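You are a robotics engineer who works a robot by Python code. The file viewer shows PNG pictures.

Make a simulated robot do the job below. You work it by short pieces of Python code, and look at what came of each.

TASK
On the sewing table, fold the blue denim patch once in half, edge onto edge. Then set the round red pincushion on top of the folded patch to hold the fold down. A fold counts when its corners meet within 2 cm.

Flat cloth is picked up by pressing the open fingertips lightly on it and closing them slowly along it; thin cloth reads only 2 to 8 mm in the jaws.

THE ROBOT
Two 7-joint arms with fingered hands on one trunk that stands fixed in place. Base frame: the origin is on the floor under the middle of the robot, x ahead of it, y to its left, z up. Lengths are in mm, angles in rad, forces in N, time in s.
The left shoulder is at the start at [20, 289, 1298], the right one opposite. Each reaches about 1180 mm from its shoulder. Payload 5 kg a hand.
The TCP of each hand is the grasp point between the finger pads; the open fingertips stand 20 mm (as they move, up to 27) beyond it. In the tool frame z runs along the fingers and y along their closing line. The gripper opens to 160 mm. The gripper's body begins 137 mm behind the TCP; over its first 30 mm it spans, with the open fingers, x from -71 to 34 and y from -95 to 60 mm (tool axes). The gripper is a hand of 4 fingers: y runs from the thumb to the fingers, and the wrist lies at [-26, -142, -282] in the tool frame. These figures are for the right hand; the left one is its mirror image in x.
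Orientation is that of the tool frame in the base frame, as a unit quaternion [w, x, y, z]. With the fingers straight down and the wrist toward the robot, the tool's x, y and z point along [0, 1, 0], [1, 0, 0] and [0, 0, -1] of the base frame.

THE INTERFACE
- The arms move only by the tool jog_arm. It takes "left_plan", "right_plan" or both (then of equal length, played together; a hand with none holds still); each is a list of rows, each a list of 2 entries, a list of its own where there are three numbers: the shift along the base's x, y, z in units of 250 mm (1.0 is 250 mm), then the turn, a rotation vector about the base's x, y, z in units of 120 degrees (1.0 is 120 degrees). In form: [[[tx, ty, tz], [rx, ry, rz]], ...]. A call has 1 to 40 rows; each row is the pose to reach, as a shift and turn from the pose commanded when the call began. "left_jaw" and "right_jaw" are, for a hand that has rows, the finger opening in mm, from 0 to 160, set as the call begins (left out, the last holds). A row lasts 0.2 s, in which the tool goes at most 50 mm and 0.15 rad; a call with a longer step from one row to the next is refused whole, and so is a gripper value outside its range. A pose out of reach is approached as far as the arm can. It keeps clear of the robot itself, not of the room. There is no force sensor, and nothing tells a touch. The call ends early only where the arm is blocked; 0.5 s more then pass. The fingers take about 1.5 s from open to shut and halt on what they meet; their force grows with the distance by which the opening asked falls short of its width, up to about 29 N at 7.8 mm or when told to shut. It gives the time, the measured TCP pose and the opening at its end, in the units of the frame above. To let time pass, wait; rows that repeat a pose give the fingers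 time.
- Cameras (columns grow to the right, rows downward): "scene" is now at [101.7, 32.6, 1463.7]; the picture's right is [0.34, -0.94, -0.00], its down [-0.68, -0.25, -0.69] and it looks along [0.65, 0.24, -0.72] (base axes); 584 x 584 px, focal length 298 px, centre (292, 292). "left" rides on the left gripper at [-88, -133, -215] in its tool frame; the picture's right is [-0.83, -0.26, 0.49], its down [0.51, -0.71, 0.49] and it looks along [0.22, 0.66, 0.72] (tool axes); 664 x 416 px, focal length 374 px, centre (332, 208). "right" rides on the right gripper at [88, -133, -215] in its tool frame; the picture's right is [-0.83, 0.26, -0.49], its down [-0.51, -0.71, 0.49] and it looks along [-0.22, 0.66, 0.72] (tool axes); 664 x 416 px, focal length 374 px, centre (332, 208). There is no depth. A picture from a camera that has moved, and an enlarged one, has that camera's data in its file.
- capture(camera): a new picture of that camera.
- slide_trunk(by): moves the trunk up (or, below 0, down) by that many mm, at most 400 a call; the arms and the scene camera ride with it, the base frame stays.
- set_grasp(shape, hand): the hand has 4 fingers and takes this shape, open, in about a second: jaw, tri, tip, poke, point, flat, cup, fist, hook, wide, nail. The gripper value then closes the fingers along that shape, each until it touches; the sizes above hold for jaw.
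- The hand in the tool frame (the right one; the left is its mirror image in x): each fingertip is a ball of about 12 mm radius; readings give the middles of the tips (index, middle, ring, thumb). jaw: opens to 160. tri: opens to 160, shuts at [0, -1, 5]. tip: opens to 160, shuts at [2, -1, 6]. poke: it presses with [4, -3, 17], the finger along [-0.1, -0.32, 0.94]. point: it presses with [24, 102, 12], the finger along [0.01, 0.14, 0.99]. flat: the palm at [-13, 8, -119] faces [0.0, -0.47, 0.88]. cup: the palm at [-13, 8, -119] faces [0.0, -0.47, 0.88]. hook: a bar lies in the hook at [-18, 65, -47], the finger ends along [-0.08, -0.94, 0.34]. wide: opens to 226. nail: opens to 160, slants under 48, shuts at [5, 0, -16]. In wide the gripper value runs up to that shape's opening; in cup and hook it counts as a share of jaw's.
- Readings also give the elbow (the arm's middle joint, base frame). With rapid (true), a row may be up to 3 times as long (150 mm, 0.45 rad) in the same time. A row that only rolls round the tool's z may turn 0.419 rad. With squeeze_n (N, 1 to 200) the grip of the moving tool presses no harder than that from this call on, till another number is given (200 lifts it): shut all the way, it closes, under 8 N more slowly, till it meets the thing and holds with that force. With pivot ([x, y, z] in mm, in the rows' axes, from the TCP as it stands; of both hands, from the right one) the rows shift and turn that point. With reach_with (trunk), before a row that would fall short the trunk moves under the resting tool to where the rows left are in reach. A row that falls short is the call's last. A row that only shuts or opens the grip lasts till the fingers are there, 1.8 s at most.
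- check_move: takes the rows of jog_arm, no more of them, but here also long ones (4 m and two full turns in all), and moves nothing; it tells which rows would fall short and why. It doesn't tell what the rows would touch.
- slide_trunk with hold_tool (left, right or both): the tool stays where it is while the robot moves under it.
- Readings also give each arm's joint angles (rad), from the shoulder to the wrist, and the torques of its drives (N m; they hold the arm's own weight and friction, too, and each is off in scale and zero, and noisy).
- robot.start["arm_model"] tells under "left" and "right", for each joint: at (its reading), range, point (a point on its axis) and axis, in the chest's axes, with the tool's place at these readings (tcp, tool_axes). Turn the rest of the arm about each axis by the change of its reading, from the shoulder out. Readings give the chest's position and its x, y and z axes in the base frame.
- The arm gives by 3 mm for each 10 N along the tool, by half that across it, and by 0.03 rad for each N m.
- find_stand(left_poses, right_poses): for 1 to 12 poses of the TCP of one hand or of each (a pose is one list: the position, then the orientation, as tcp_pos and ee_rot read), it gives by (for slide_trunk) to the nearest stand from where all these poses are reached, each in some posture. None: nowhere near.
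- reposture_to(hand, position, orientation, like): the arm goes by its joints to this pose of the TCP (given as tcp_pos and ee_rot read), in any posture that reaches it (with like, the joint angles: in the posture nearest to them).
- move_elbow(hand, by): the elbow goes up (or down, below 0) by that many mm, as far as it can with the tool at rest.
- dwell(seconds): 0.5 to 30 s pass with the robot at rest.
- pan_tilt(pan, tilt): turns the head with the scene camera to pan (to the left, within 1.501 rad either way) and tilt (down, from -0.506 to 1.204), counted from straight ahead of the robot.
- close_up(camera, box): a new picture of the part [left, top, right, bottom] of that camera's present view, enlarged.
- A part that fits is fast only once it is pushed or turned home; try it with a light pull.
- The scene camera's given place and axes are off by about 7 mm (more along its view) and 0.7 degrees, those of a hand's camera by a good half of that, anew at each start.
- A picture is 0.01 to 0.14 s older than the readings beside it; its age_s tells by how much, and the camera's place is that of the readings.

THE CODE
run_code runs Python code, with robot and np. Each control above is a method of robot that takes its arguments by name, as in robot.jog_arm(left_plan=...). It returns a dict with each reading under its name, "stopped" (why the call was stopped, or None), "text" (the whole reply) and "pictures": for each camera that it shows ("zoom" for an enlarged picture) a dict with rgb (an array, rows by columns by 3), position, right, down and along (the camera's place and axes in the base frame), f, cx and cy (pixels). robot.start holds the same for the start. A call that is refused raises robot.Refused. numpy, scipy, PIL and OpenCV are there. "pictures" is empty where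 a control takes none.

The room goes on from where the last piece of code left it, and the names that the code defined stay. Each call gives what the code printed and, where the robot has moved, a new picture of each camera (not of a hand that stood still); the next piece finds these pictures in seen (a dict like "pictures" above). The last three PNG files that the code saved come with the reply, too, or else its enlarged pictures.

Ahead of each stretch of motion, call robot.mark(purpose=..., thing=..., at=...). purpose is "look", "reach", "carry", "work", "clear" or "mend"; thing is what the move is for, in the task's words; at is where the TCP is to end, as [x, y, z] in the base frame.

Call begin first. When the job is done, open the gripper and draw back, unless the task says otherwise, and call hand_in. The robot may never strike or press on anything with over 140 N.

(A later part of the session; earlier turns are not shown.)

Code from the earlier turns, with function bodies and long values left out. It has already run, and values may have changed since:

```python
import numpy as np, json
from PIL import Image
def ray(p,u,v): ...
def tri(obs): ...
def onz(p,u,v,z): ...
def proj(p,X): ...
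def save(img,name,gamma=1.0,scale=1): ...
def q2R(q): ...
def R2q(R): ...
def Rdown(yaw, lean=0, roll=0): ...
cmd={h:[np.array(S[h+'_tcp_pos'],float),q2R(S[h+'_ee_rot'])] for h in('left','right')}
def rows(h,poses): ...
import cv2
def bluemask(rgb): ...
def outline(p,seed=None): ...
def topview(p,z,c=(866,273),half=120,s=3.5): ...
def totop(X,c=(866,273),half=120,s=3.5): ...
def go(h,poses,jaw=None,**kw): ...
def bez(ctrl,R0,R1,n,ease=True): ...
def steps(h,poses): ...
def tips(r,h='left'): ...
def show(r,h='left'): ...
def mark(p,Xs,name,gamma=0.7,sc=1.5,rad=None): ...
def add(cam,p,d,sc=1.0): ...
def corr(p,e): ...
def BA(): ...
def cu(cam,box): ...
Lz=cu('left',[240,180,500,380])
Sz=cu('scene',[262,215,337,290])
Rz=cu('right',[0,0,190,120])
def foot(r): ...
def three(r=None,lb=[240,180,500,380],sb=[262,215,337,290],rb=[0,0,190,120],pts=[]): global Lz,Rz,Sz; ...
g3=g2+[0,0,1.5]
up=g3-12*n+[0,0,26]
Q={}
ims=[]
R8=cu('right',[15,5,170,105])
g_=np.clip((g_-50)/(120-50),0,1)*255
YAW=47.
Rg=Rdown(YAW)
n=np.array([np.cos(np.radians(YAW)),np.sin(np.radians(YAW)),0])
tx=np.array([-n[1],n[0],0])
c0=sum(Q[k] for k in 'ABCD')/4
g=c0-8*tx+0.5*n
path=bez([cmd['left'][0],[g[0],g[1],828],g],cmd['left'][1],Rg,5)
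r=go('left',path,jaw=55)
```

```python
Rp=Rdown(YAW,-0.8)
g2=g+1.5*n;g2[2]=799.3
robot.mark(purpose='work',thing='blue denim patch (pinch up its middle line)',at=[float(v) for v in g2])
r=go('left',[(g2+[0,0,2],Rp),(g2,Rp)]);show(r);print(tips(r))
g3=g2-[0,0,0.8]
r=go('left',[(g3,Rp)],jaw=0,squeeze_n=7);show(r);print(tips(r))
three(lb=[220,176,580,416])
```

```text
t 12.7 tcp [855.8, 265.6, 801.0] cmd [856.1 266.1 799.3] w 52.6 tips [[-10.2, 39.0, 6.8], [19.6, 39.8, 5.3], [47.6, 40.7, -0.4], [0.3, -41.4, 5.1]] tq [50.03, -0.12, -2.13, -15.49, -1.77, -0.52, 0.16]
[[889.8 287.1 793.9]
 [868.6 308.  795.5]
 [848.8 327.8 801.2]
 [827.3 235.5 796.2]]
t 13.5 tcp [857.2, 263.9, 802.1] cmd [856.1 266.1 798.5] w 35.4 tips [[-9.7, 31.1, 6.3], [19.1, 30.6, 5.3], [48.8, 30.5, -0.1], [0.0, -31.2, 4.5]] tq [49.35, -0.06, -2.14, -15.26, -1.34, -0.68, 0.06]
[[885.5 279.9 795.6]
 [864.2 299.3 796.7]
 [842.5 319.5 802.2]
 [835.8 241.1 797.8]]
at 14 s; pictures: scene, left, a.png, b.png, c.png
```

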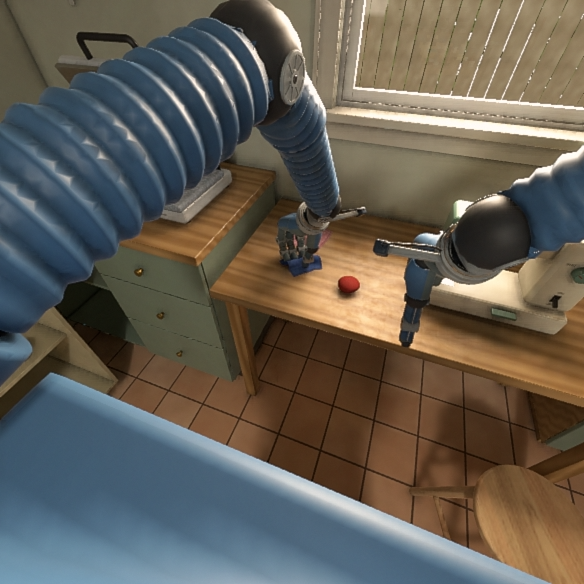

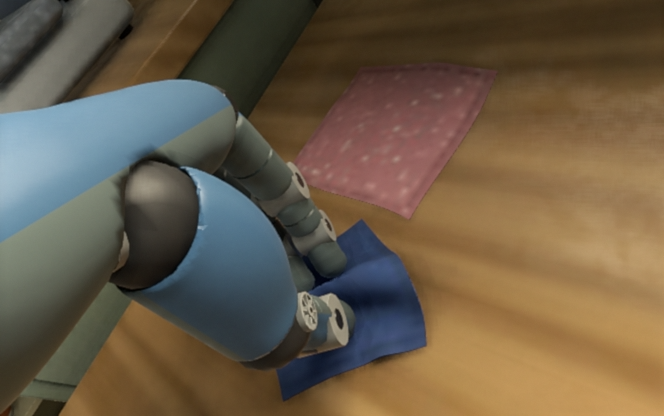

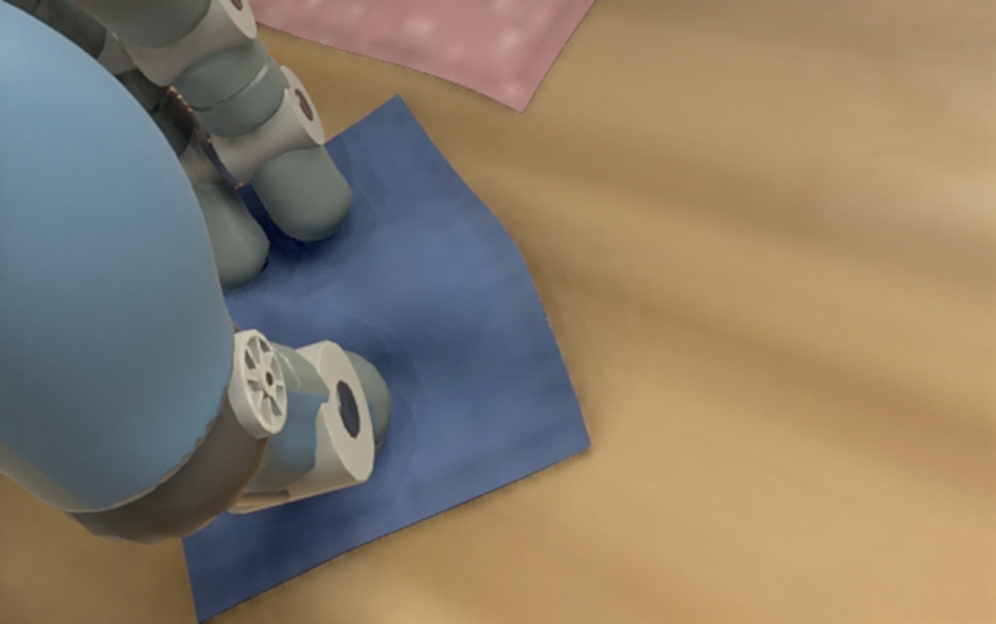

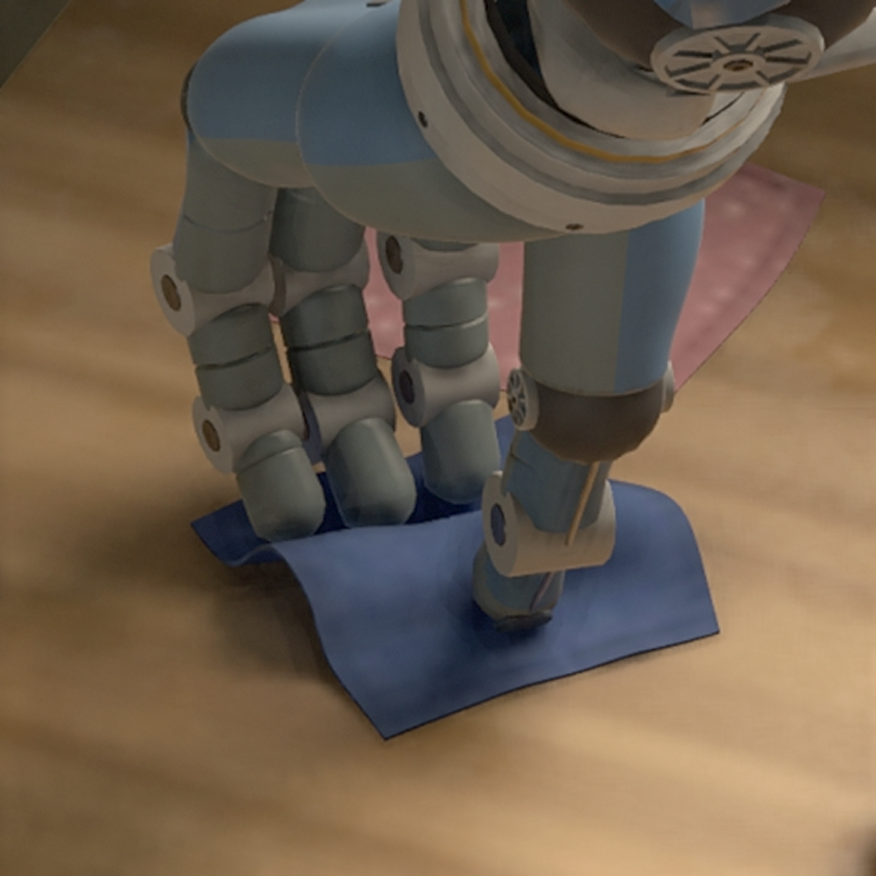

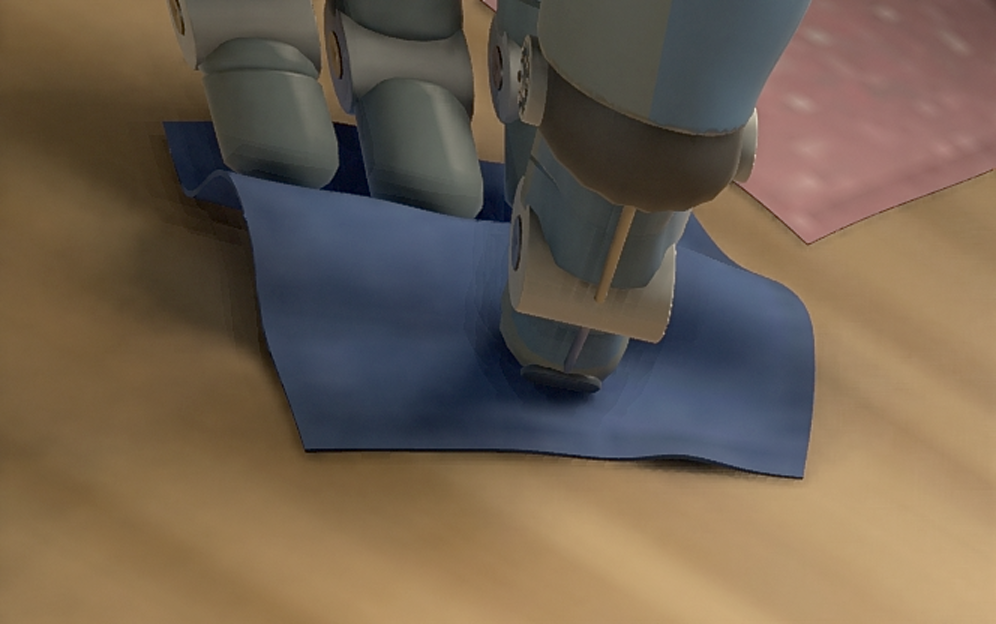

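```python
r=robot.capture(camera='left');show(r)
if r['left_width']>9:
    r=go('left',[(g3+[0,0,1],Rp)]*5,jaw=0);show(r)
print(tips(r))
three(lb=[220,176,580,416])
```

```text
Traceback (most recent call last):
  File "code20", line 2, in <module>
    r=robot.capture(camera='left');show(r)
                                   ~~~~^^^
  File "code8", line 28, in show
    print('t',r['time'],'tcp',r[h+'_tcp_pos'],'cmd',cmd[h][0],'w',r[h+'_width'],'tips',r[h+'_fingertips'],'tq',r[h+'_joint torques'])
              ~^^^^^^^^
KeyError: 'time'
at 15 s; pictures: none, as the robot has not moved
```

```python
print(r['text'])
r=go('left',[(g3+[0,0,1],Rp)]*2);show(r)
print(tips(r))
three(lb=[220,176,580,416])
```

```text
taken
t 15.8 tcp [855.4, 263.7, 802.8] cmd [856.1 266.1 799.5] w 0.0 tips [[-11.1, 9.4, 6.4], [20.1, 10.7, 6.3], [49.0, 4.7, 1.1], [0.3, -12.0, 5.7]] tq [49.1, 1.62, -2.85, -14.47, -1.46, -0.96, 0.21]
[[869.9 263.  796.3]
 [848.  285.2 796.5]
 [822.8 300.6 801.7]
 [847.  255.1 797.2]]
at 16 s; pictures: scene, left, a.png, b.png, c.png
```

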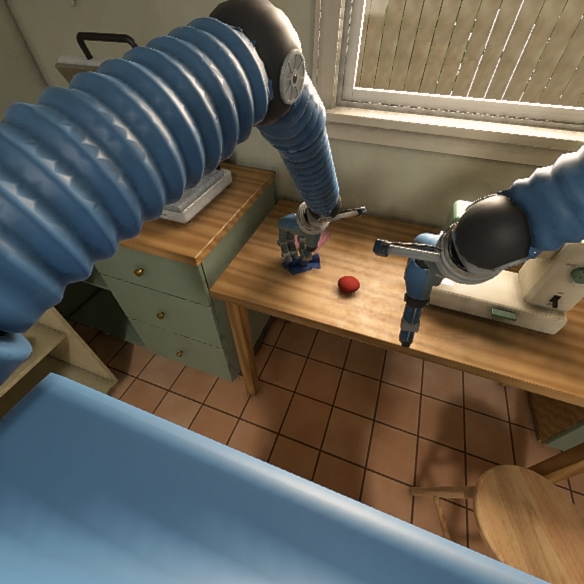

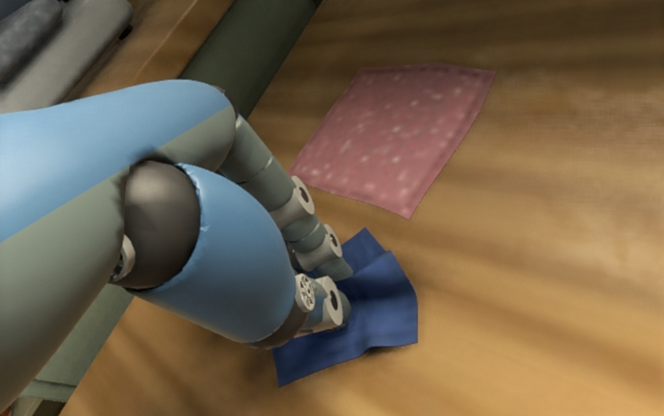

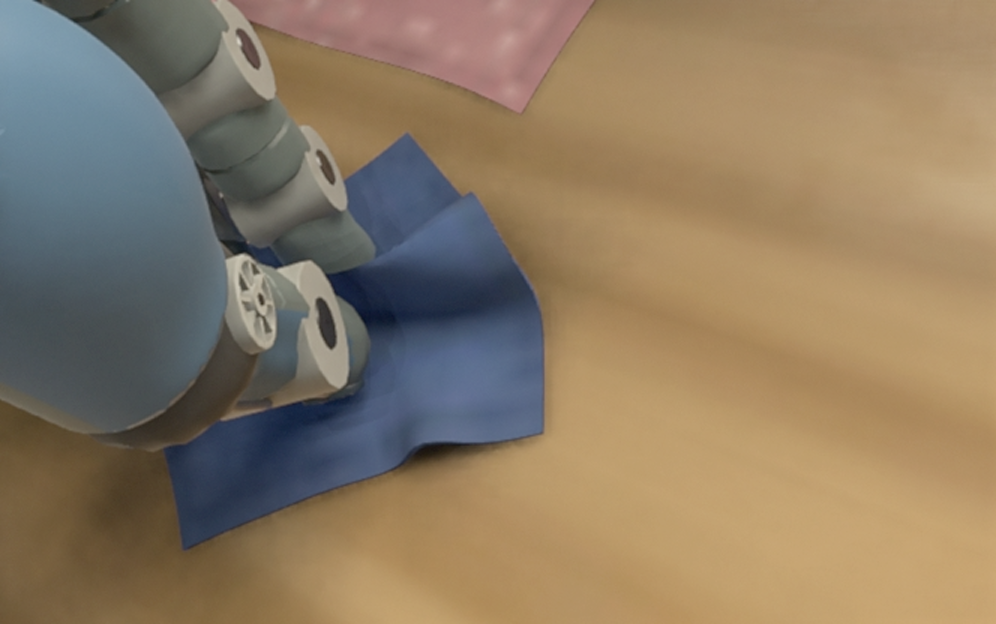

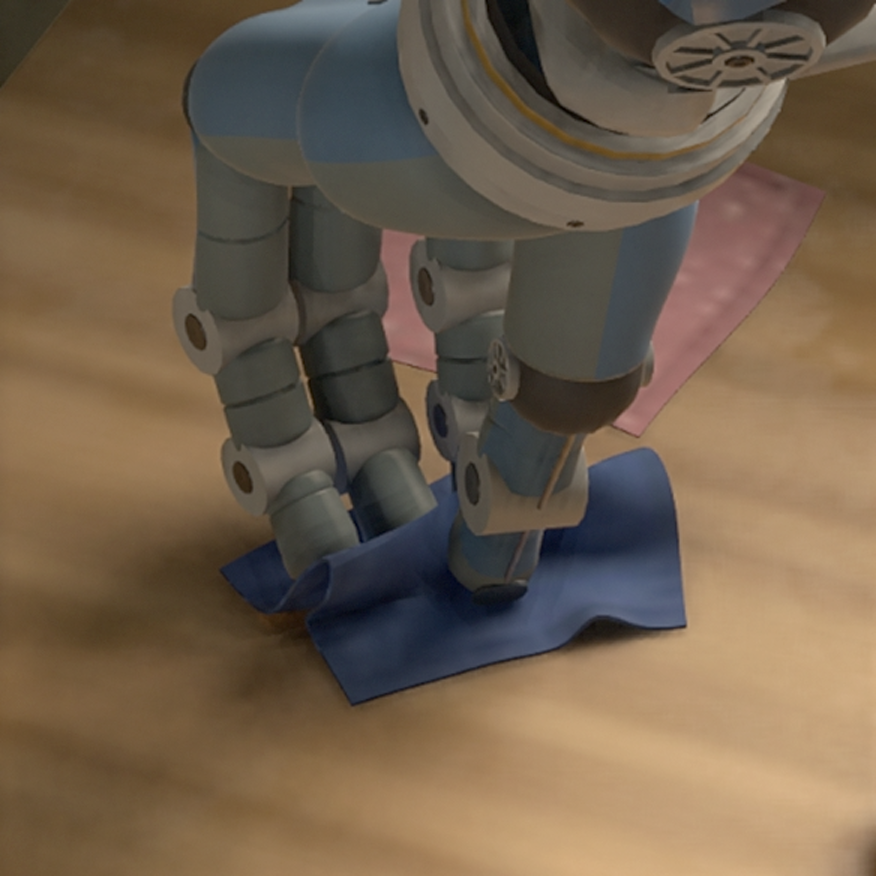

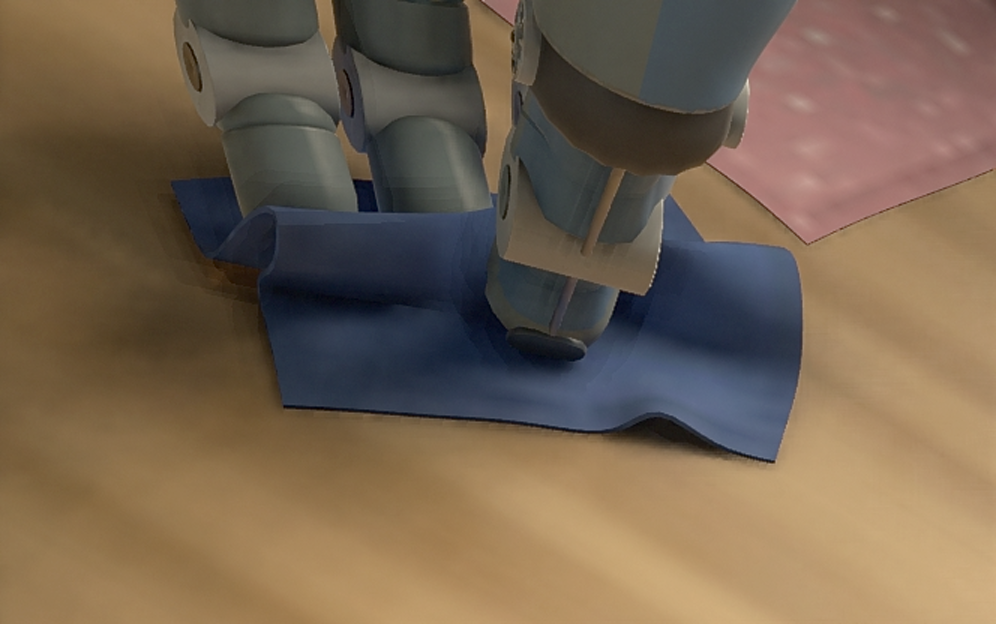

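```python
tc=np.array(r['left_tcp_pos'])
def loc(Xw):
    d=np.array(Xw)-tc;return np.array([d@tx,d@n,Xw[2]])
for k,p,a,z in (('A',Rz,(171,181),786),('A',Sz,(219,570),786),('D',Rz,(283,406),783),('D',Lz,(184,549),783),('C',Rz,(775,461),783),('C',Lz,(543,433),783),('B',Lz,(408,133),783)):
    print(k,loc(onz(p,a[0]/1.5,a[1]/1.5,z)))
print('ridge BC',loc(tri([(Lz,472/1.5,193/1.5),(Rz,788/1.5,250/1.5)])[0]),tri([(Lz,472/1.5,193/1.5),(Rz,788/1.5,250/1.5)])[1])
top=g3.copy();top[2]=842
robot.mark(purpose='work',thing='blue denim patch (lift the fold so the edges meet)',at=[float(v) for v in top])
path=[(np.array([g3[0],g3[1],z]),Rg) for z in (804,810,818,827,836,842)]
r=go('left',path);show(r)
three(lb=[220,176,580,416])
```

```text
A [ 68.3  28.5 786. ]
A [ 71.5  28.9 786. ]
D [ 59.3 -38.  783. ]
D [ 62.2 -37.  783. ]
C [-42.8 -51.3 783. ]
C [-41.2 -51.6 783. ]
B [-40.8  45.4 783. ]
ridge BC [-55.7  -1.7 809.3] [1.3, 1.3]
t 17.6 tcp [854.6, 265.4, 843.9] cmd [856.1 266.1 842. ] w 0.0 tips [[-10.6, 11.2, 8.3], [19.8, 9.1, 6.6], [49.0, 4.7, 1.1], [0.3, -12.0, 5.7]] tq [51.55, 1.99, -2.3, -17.74, -1.74, -0.73, 0.15]
at 18 s; pictures: scene, left, a.png, b.png, c.png
```

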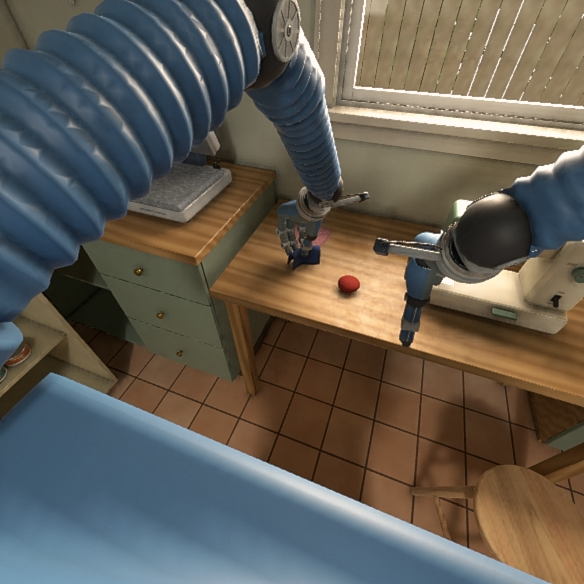

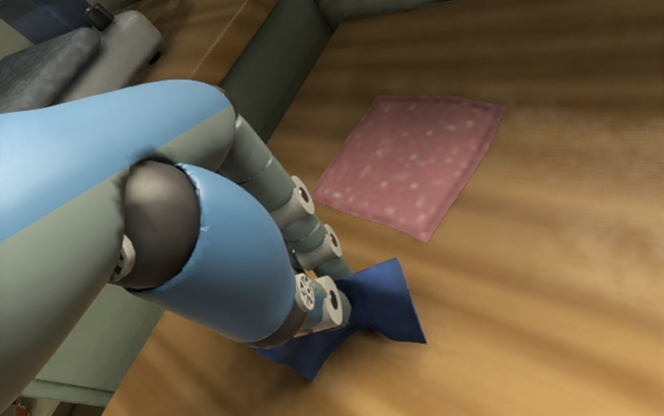

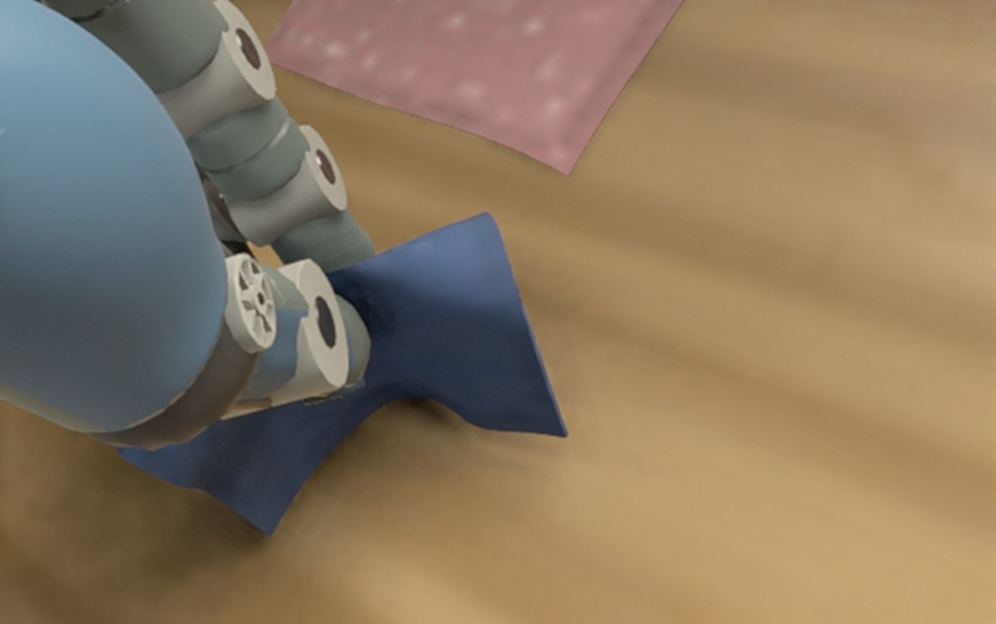

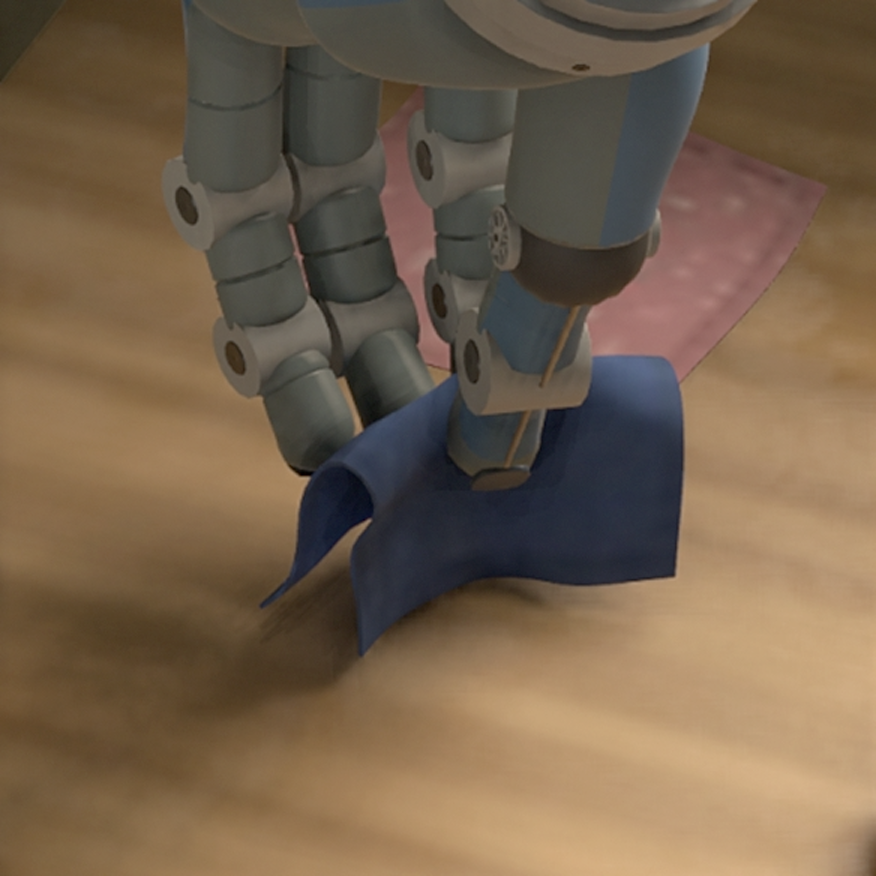

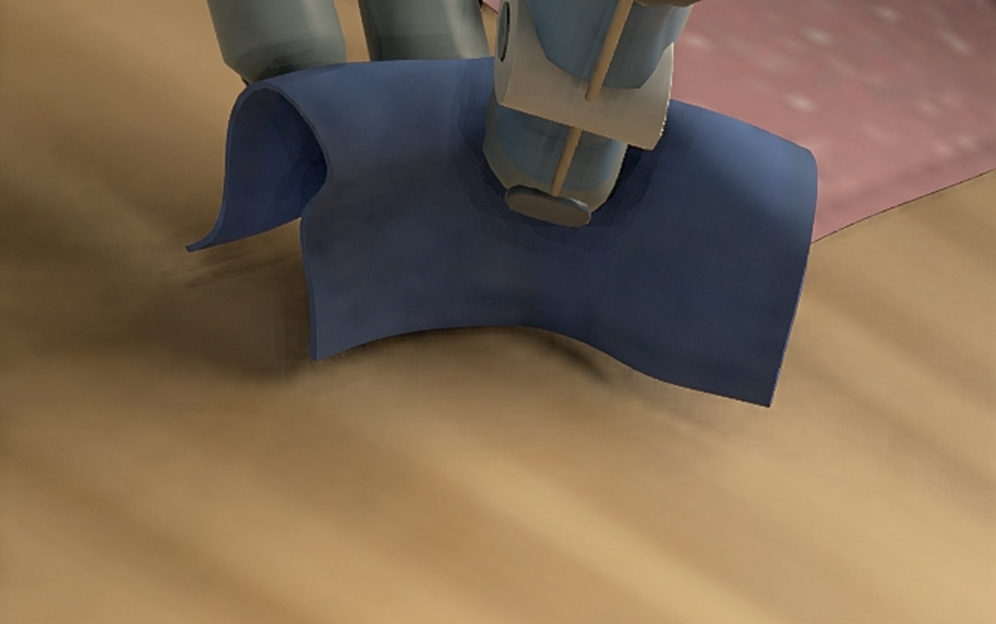

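```python
tc=np.array(r['left_tcp_pos'])
def t3(**kw):
    d={'l':Lz,'s':Sz,'r':Rz}
    x,e=tri([(d[k],v[0]/1.5,v[1]/1.5) for k,v in kw.items()]);return loc(x),x,e
print('D',t3(l=(271,534),r=(314,360),s=(361,655)),t3(r=(314,360),s=(361,655)))
print('C',t3(l=(566,436),r=(770,406),s=(675,576)),t3(r=(770,406),s=(675,576)))
print('A',t3(r=(188,249),s=(261,606)))
print('ridgeBC',t3(l=(489,213),r=(812,152),s=(668,359)))
print('ridgeAD',t3(r=(265,84),s=(335,462)))
print('midDC',t3(l=(410,397),r=(520,326),s=(505,576)))
for lean,d in ((20,45),(30,45),(40,45),(20,30),(30,30)):
    e=np.array([g3[0],g3[1],812])-d*n
    print(lean,d,robot.check_move(left_plan=rows('left',[(e,Rdown(YAW,lean)),(e+[0,0,60]-20*n,Rdown(YAW,lean))]))['text'].split('\n')[0])
for lean,d in ((-20,45),(-30,45),(-45,45)):
    e=np.array([g3[0],g3[1],812])+d*n
    print(lean,d,robot.check_move(left_plan=rows('left',[(e,Rdown(YAW,lean))]))['text'].split('\n')[0])
```

```text
D (array([ 51.8, -31.7, 791. ]), array([795.1, 277.5, 791. ]), [0.5, 1.5, 1.5]) (array([ 48.9, -23. , 782.6]), array([803.2, 281.9, 782.6]), [0.4, 0.4])
C (array([-41.9, -46. , 795.8]), array([853.9, 203.1, 795.8]), [0.5, 1.2, 0.9]) (array([-46.3, -38.3, 787.8]), array([862.4, 205.8, 787.8]), [0.4, 0.4])
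A (array([ 67.4,   4.7, 787.3]), array([808.5, 314.8, 787.3]), [0.2, 0.2])
ridgeBC (array([-57.3,  -6.7, 842.7]), array([892. , 221.4, 842.7]), [2.6, 0.9, 1.9])
ridgeAD (array([ 54.1, -17.4, 851.8]), array([803.2, 289.6, 851.8]), [0.3, 0.3])
midDC (array([  0.1, -12.6, 785.4]), array([846. , 256.2, 785.4]), [1.3, 4.4, 3.5])
20 45 every row is in reach
30 45 every row is in reach
40 45 every row is in reach
20 30 every row is in reach
30 30 every row is in reach
-20 45 every row is in reach
-30 45 left hand would fall short: row 1 (row 1: the arm is stretched; short by 4.0 mm and 0.035 rad; the last pose is in reach with the trunk moved by -100.0 mm; with reach_with the robot looks for a place from which the rows are in reach)
-45 45 left hand would fall short: row 1 (row 1: the arm is stretched; short by 19.0 mm and 0.244 rad; no clear posture reaches the last pose from here; it does with the tool turned by [0.087, -0.436, 0.262] rad about the base axes; with reach_with the robot looks for a place from which the rows are in reach)
at 18 s; pictures: scene
```

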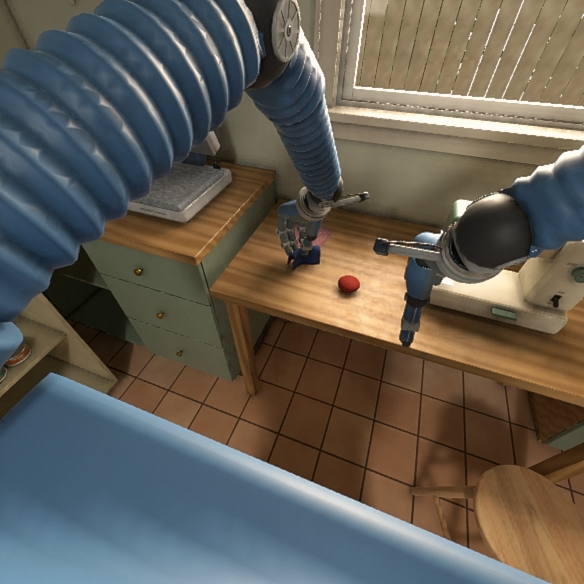

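```python
base=np.array([g3[0],g3[1],0.])
def ps_(a,b,z,lean):return (base+a*n+b*tx+[0,0,z],Rdown(YAW,lean))
path=[ps_(*k) for k in [(-4,5,845,-6),(-9,12,846,-13),(-11,18,843,-19),(-7,21,837,-22),(2,22,831,-22),(13,22,825,-22),(24,22,820,-22),(34,22,816,-21),(42,22,813,-20),(47,22,812,-20)]]
print(steps('left',path));ck=robot.check_move(left_plan=rows('left',path))['text'];print(ck)
if ck.startswith('every row'):
    robot.mark(purpose='work',thing='blue denim patch (lay it down folded)',at=[float(v) for v in path[-1][0]])
    r=go('left',path);show(r);print(tips(r))
    three(lb=[220,176,580,416])
```

```text
(np.float64(12.529964086141693), 0.12217304763960311)
every row is in reach
left fingertips at the last pose, as now bent (base frame): [[884.0, 312.0, 802.0], [860.0, 333.0, 804.0], [838.0, 350.0, 810.0], [861.0, 305.0, 811.0]]
t 20.8 tcp [871.1, 314.3, 812.7] cmd [872.1 315.4 812. ] w 0.0 tips [[-10.6, 11.2, 8.3], [19.8, 9.1, 6.6], [49.0, 4.7, 1.1], [0.3, -12.0, 5.7]] tq [56.82, -3.5, 6.13, -18.42, -1.25, 1.02, 0.27]
[[884.1 312.7 801. ]
 [860.9 332.4 803.4]
 [838.  350.6 810.2]
 [861.9 304.8 811.5]]
at 21 s; pictures: scene, left, a.png, b.png, c.png
```

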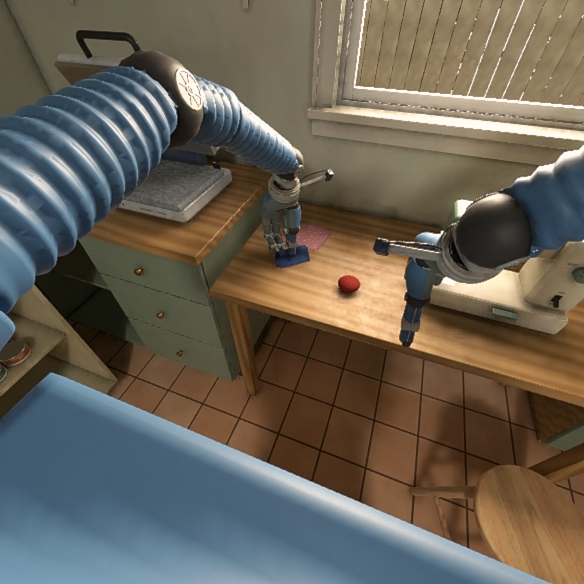

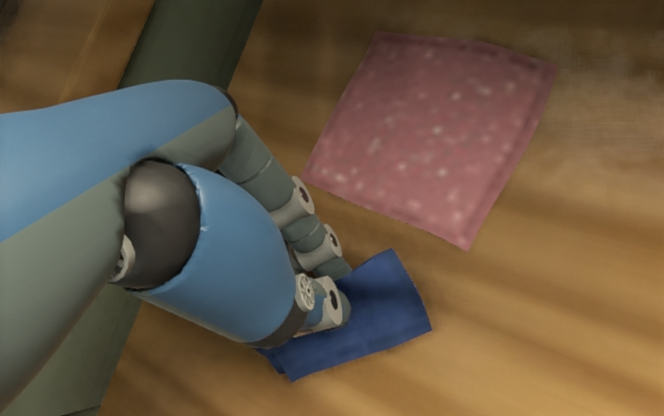

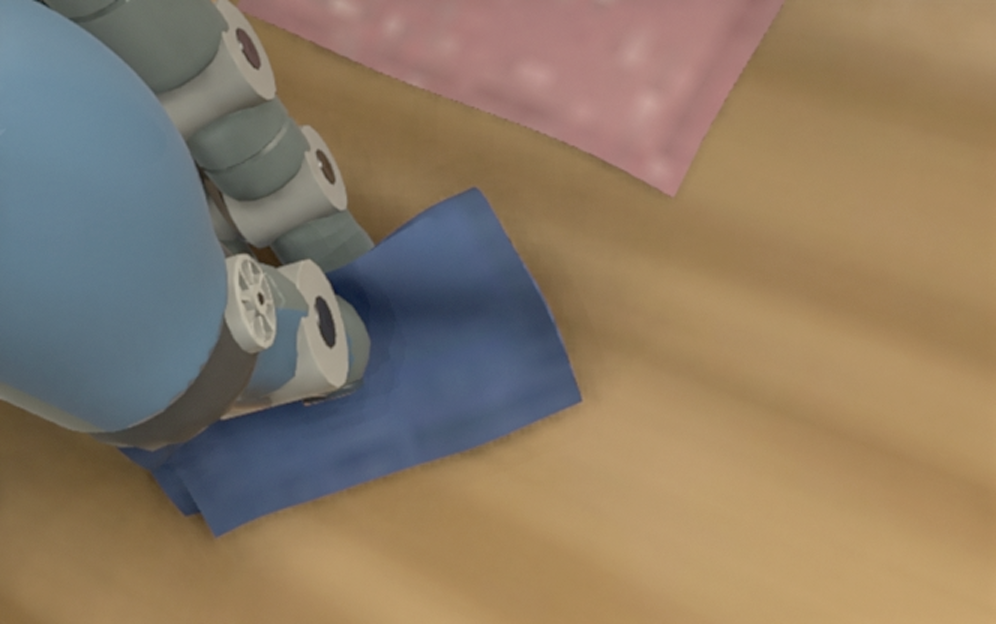

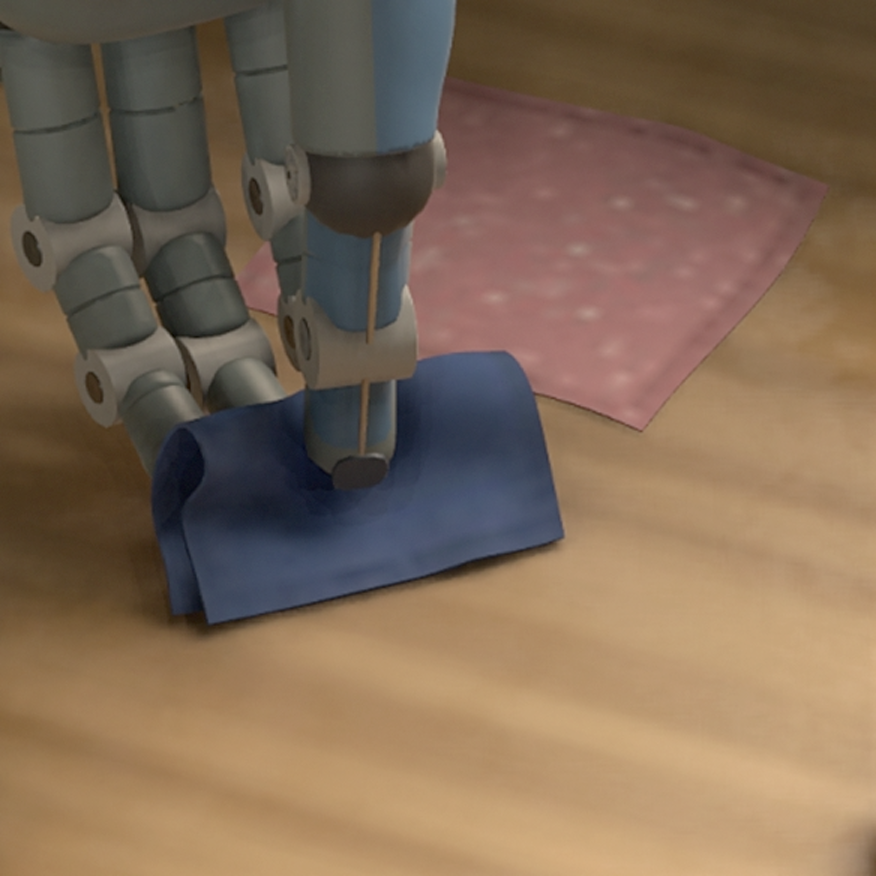

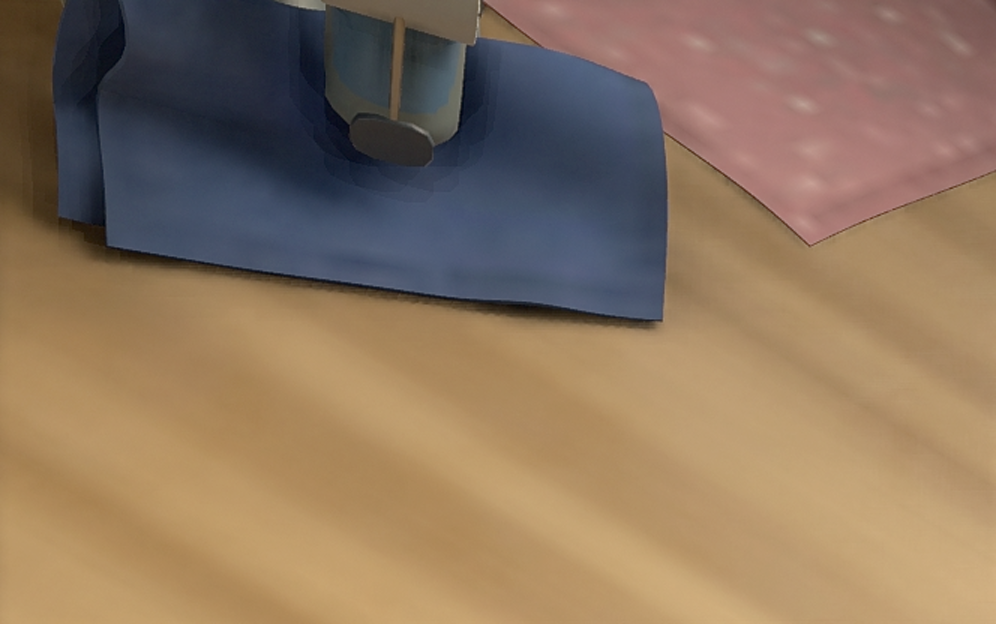

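```python
tc=np.array(r['left_tcp_pos'])
D_=t3(l=(216,537),r=(107,246),s=(208,624));A_=t3(l=(186,515),r=(59,217),s=(171,614));C_=t3(l=(581,400),r=(662,320),s=(564,538))
print('D',D_);print('A',A_);print('C',C_);print(np.linalg.norm(D_[1]-A_[1]))
print('ridgeBC',t3(l=(477,188),r=(648,84),s=(508,352)))
L8=cu('left',[340,230,460,350]);S8=cu('scene',[270,238,315,273])
mark(L8,[],'a.png',0.5);mark(S8,[],'b.png',0.5)
```

```text
D (array([ 62.8, -41.7, 787. ]), array([796.7, 326.6, 787. ]), [0.8, 1.4, 0.7])
A (array([ 70. , -32.4, 786.1]), array([797.8, 338.3, 786.1]), [0.7, 1.6, 0.9])
C (array([-48.9, -52.2, 784.5]), array([871.2, 242.8, 784.5]), [0.6, 1.0, 0.6])
11.798893850854759
ridgeBC (array([-56.9,   2.5, 813.3]), array([914.4, 277.3, 813.3]), [2.7, 1.2, 1.6])
at 21 s; pictures: a.png, b.png
```

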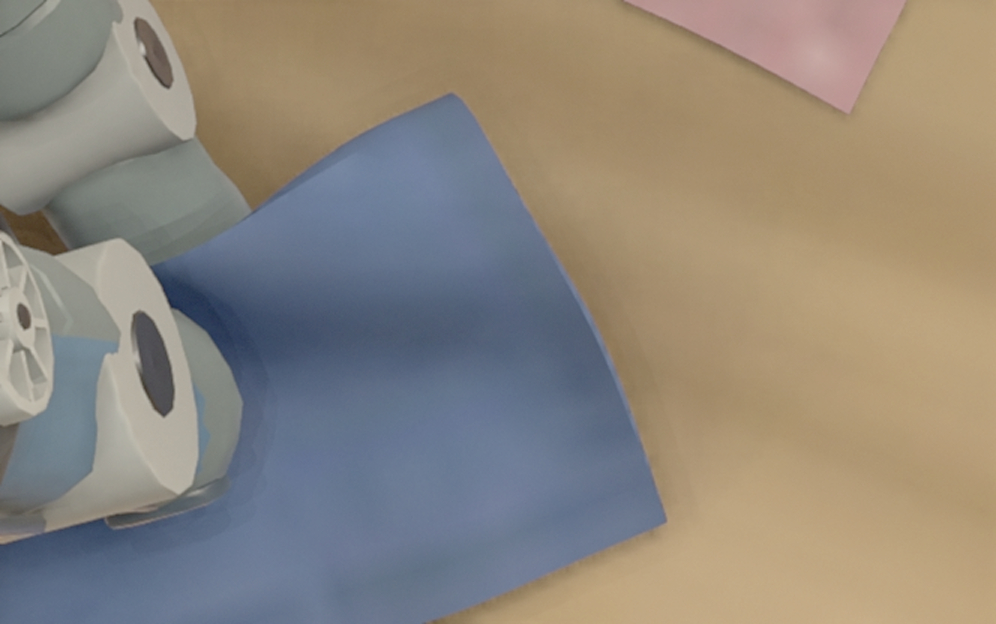

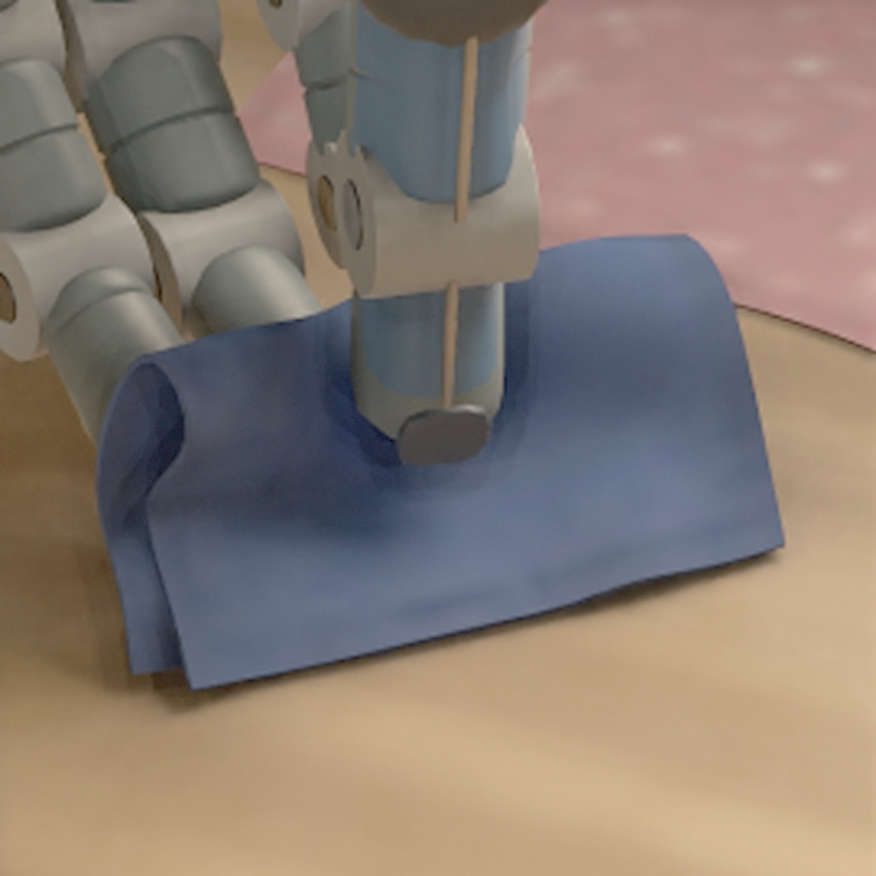

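```python
path=[ps_(*k) for k in [(51,22,815,-18),(57,22,818,-15),(63,22,822,-12),(67,22,828,-9)]]
robot.mark(purpose='clear',thing='blue denim patch',at=[float(v) for v in path[-1][0]])
r=go('left',path,jaw=36);show(r);print(tips(r))
three(lb=[220,176,580,416],sb=[257,220,327,290])
```

```text
t 22.2 tcp [884.3, 327.5, 829.7] cmd [885.7 330.1 828. ] w 35.5 tips [[-11.9, 30.2, 6.9], [19.6, 30.2, 6.1], [49.1, 31.1, 0.4], [-0.9, -32.3, 4.2]] tq [55.53, -2.19, 3.45, -18.38, -1.72, 0.51, 0.23]
[[912.6 340.5 818.1]
 [889.6 362.  819. ]
 [869.1 383.4 824.5]
 [862.8 303.  830.6]]
at 22 s; pictures: scene, left, a.png, b.png, c.png
```

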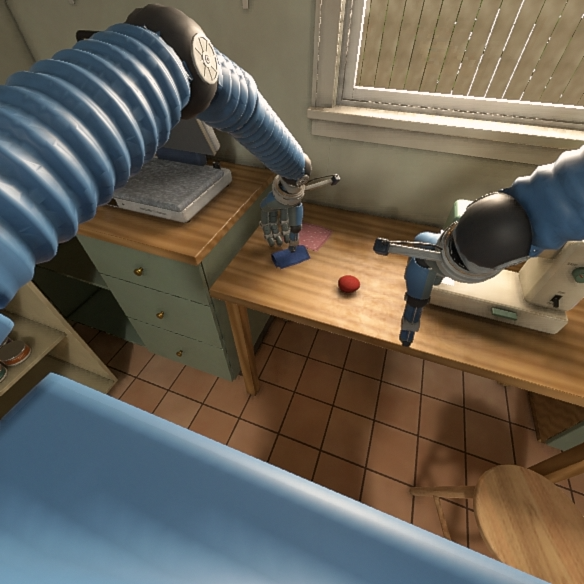

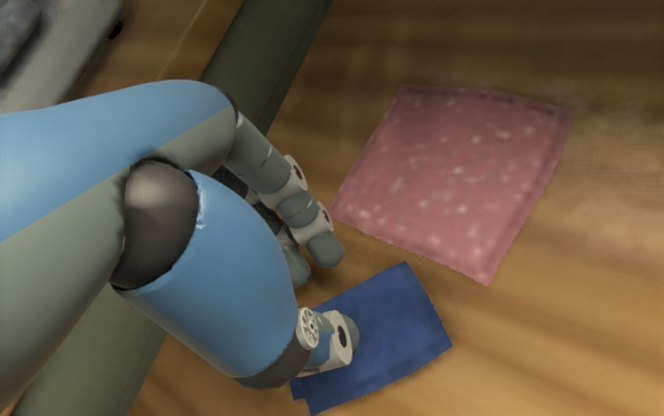

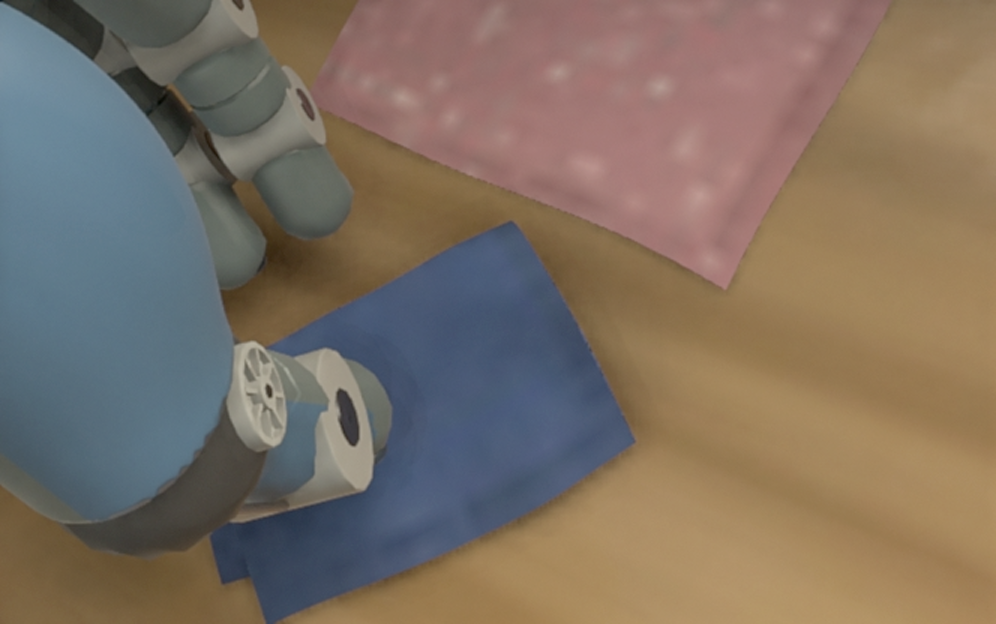

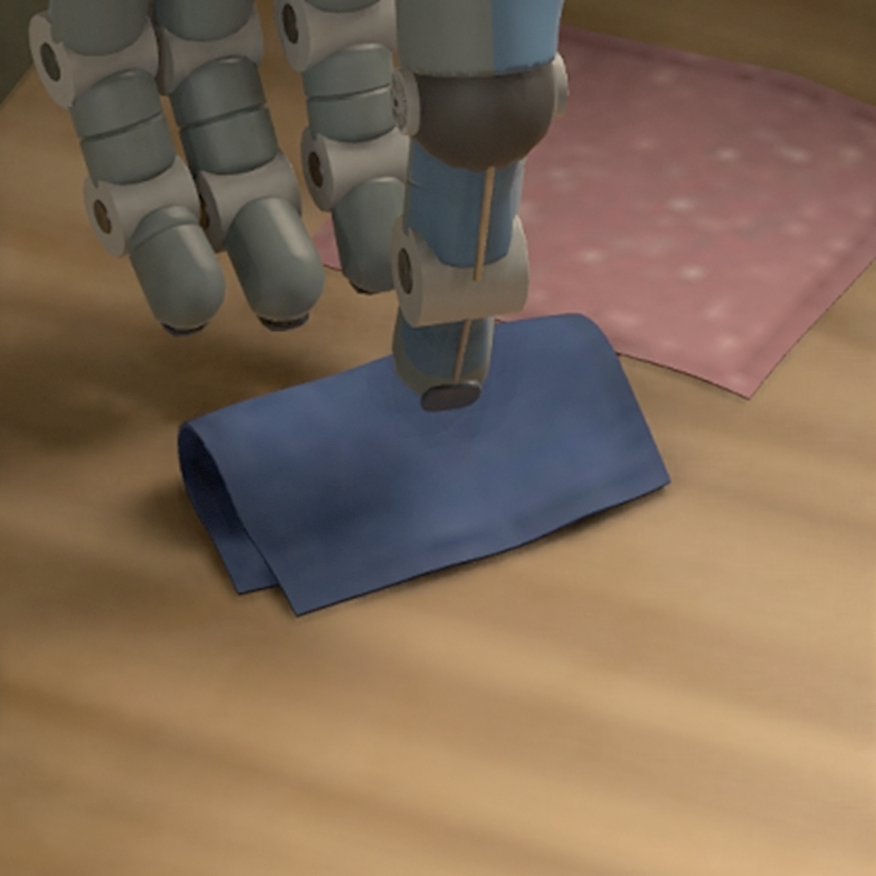

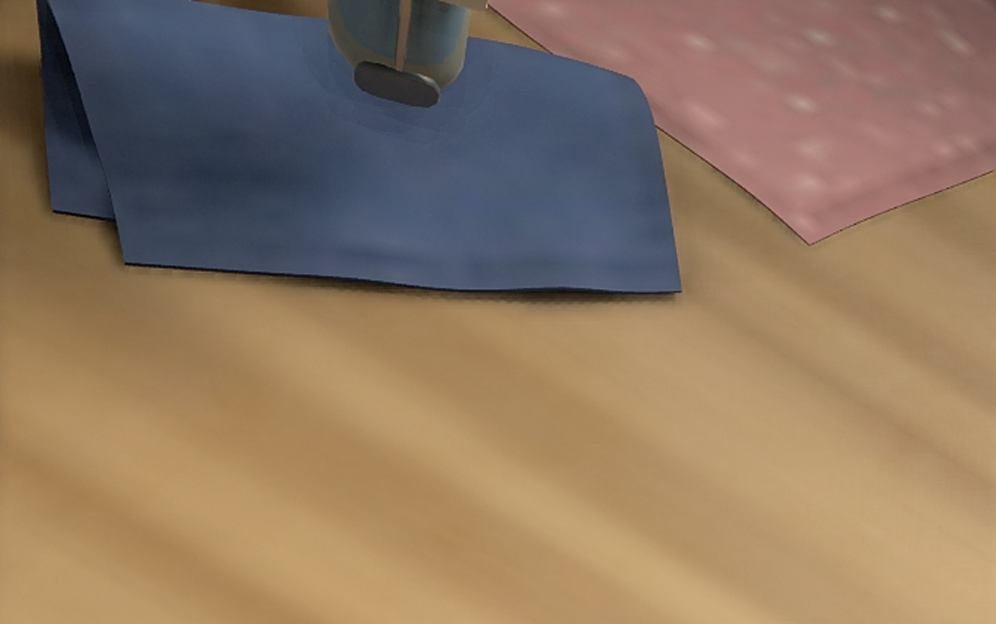

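```python
tc=np.array([871.1,314.3,812.7])
D_=t3(l=(267,626),r=(125,263),s=(297,615));A_=t3(l=(222,584),r=(52,211),s=(238,593));C_=t3(l=(635,440),r=(681,291),s=(670,483))
print('D',D_);print('A',A_);print('C',C_);print(np.linalg.norm(D_[1]-A_[1]))
print('ridgeBC',t3(l=(513,222),r=(634,78),s=(586,316)))
l2=cu('left',[270,236,490,416])
ims=[]
for p in (l2,Sz,Rz):
    im=topview(p,783,c=(860,305),half=95,s=3).copy()
    im=(255*(im/255.)**0.6).astype(np.uint8)
    for t in totop(tips(r),c=(860,305),half=95,s=3):cv2.circle(im,tuple(t.round().astype(int).tolist()),4,(255,255,0),1)
    ims.append(im)
Image.fromarray(np.hstack(ims)).save('a.png')
L8=cu('left',[380,250,470,370]);S8=cu('scene',[268,240,314,274])
mark(L8,[],'b.png',0.5);mark(S8,[],'c.png',0.5)
```

```text
D (array([ 60.4, -43.5, 784.1]), array([797.3, 323.7, 784.1]), [1.5, 1.8, 0.5])
A (array([ 70.9, -28.2, 783.9]), array([800.1, 342. , 783.9]), [1.5, 1.8, 0.4])
C (array([-56.3, -40.9, 784.1]), array([884.4, 246. , 784.1]), [0.9, 1.1, 0.6])
18.56717518440966
ridgeBC (array([-58.4,  18. , 802.3]), array([926.1, 287.6, 802.3]), [3.4, 1.1, 2.5])
at 22 s; pictures: a.png, b.png, c.png
```

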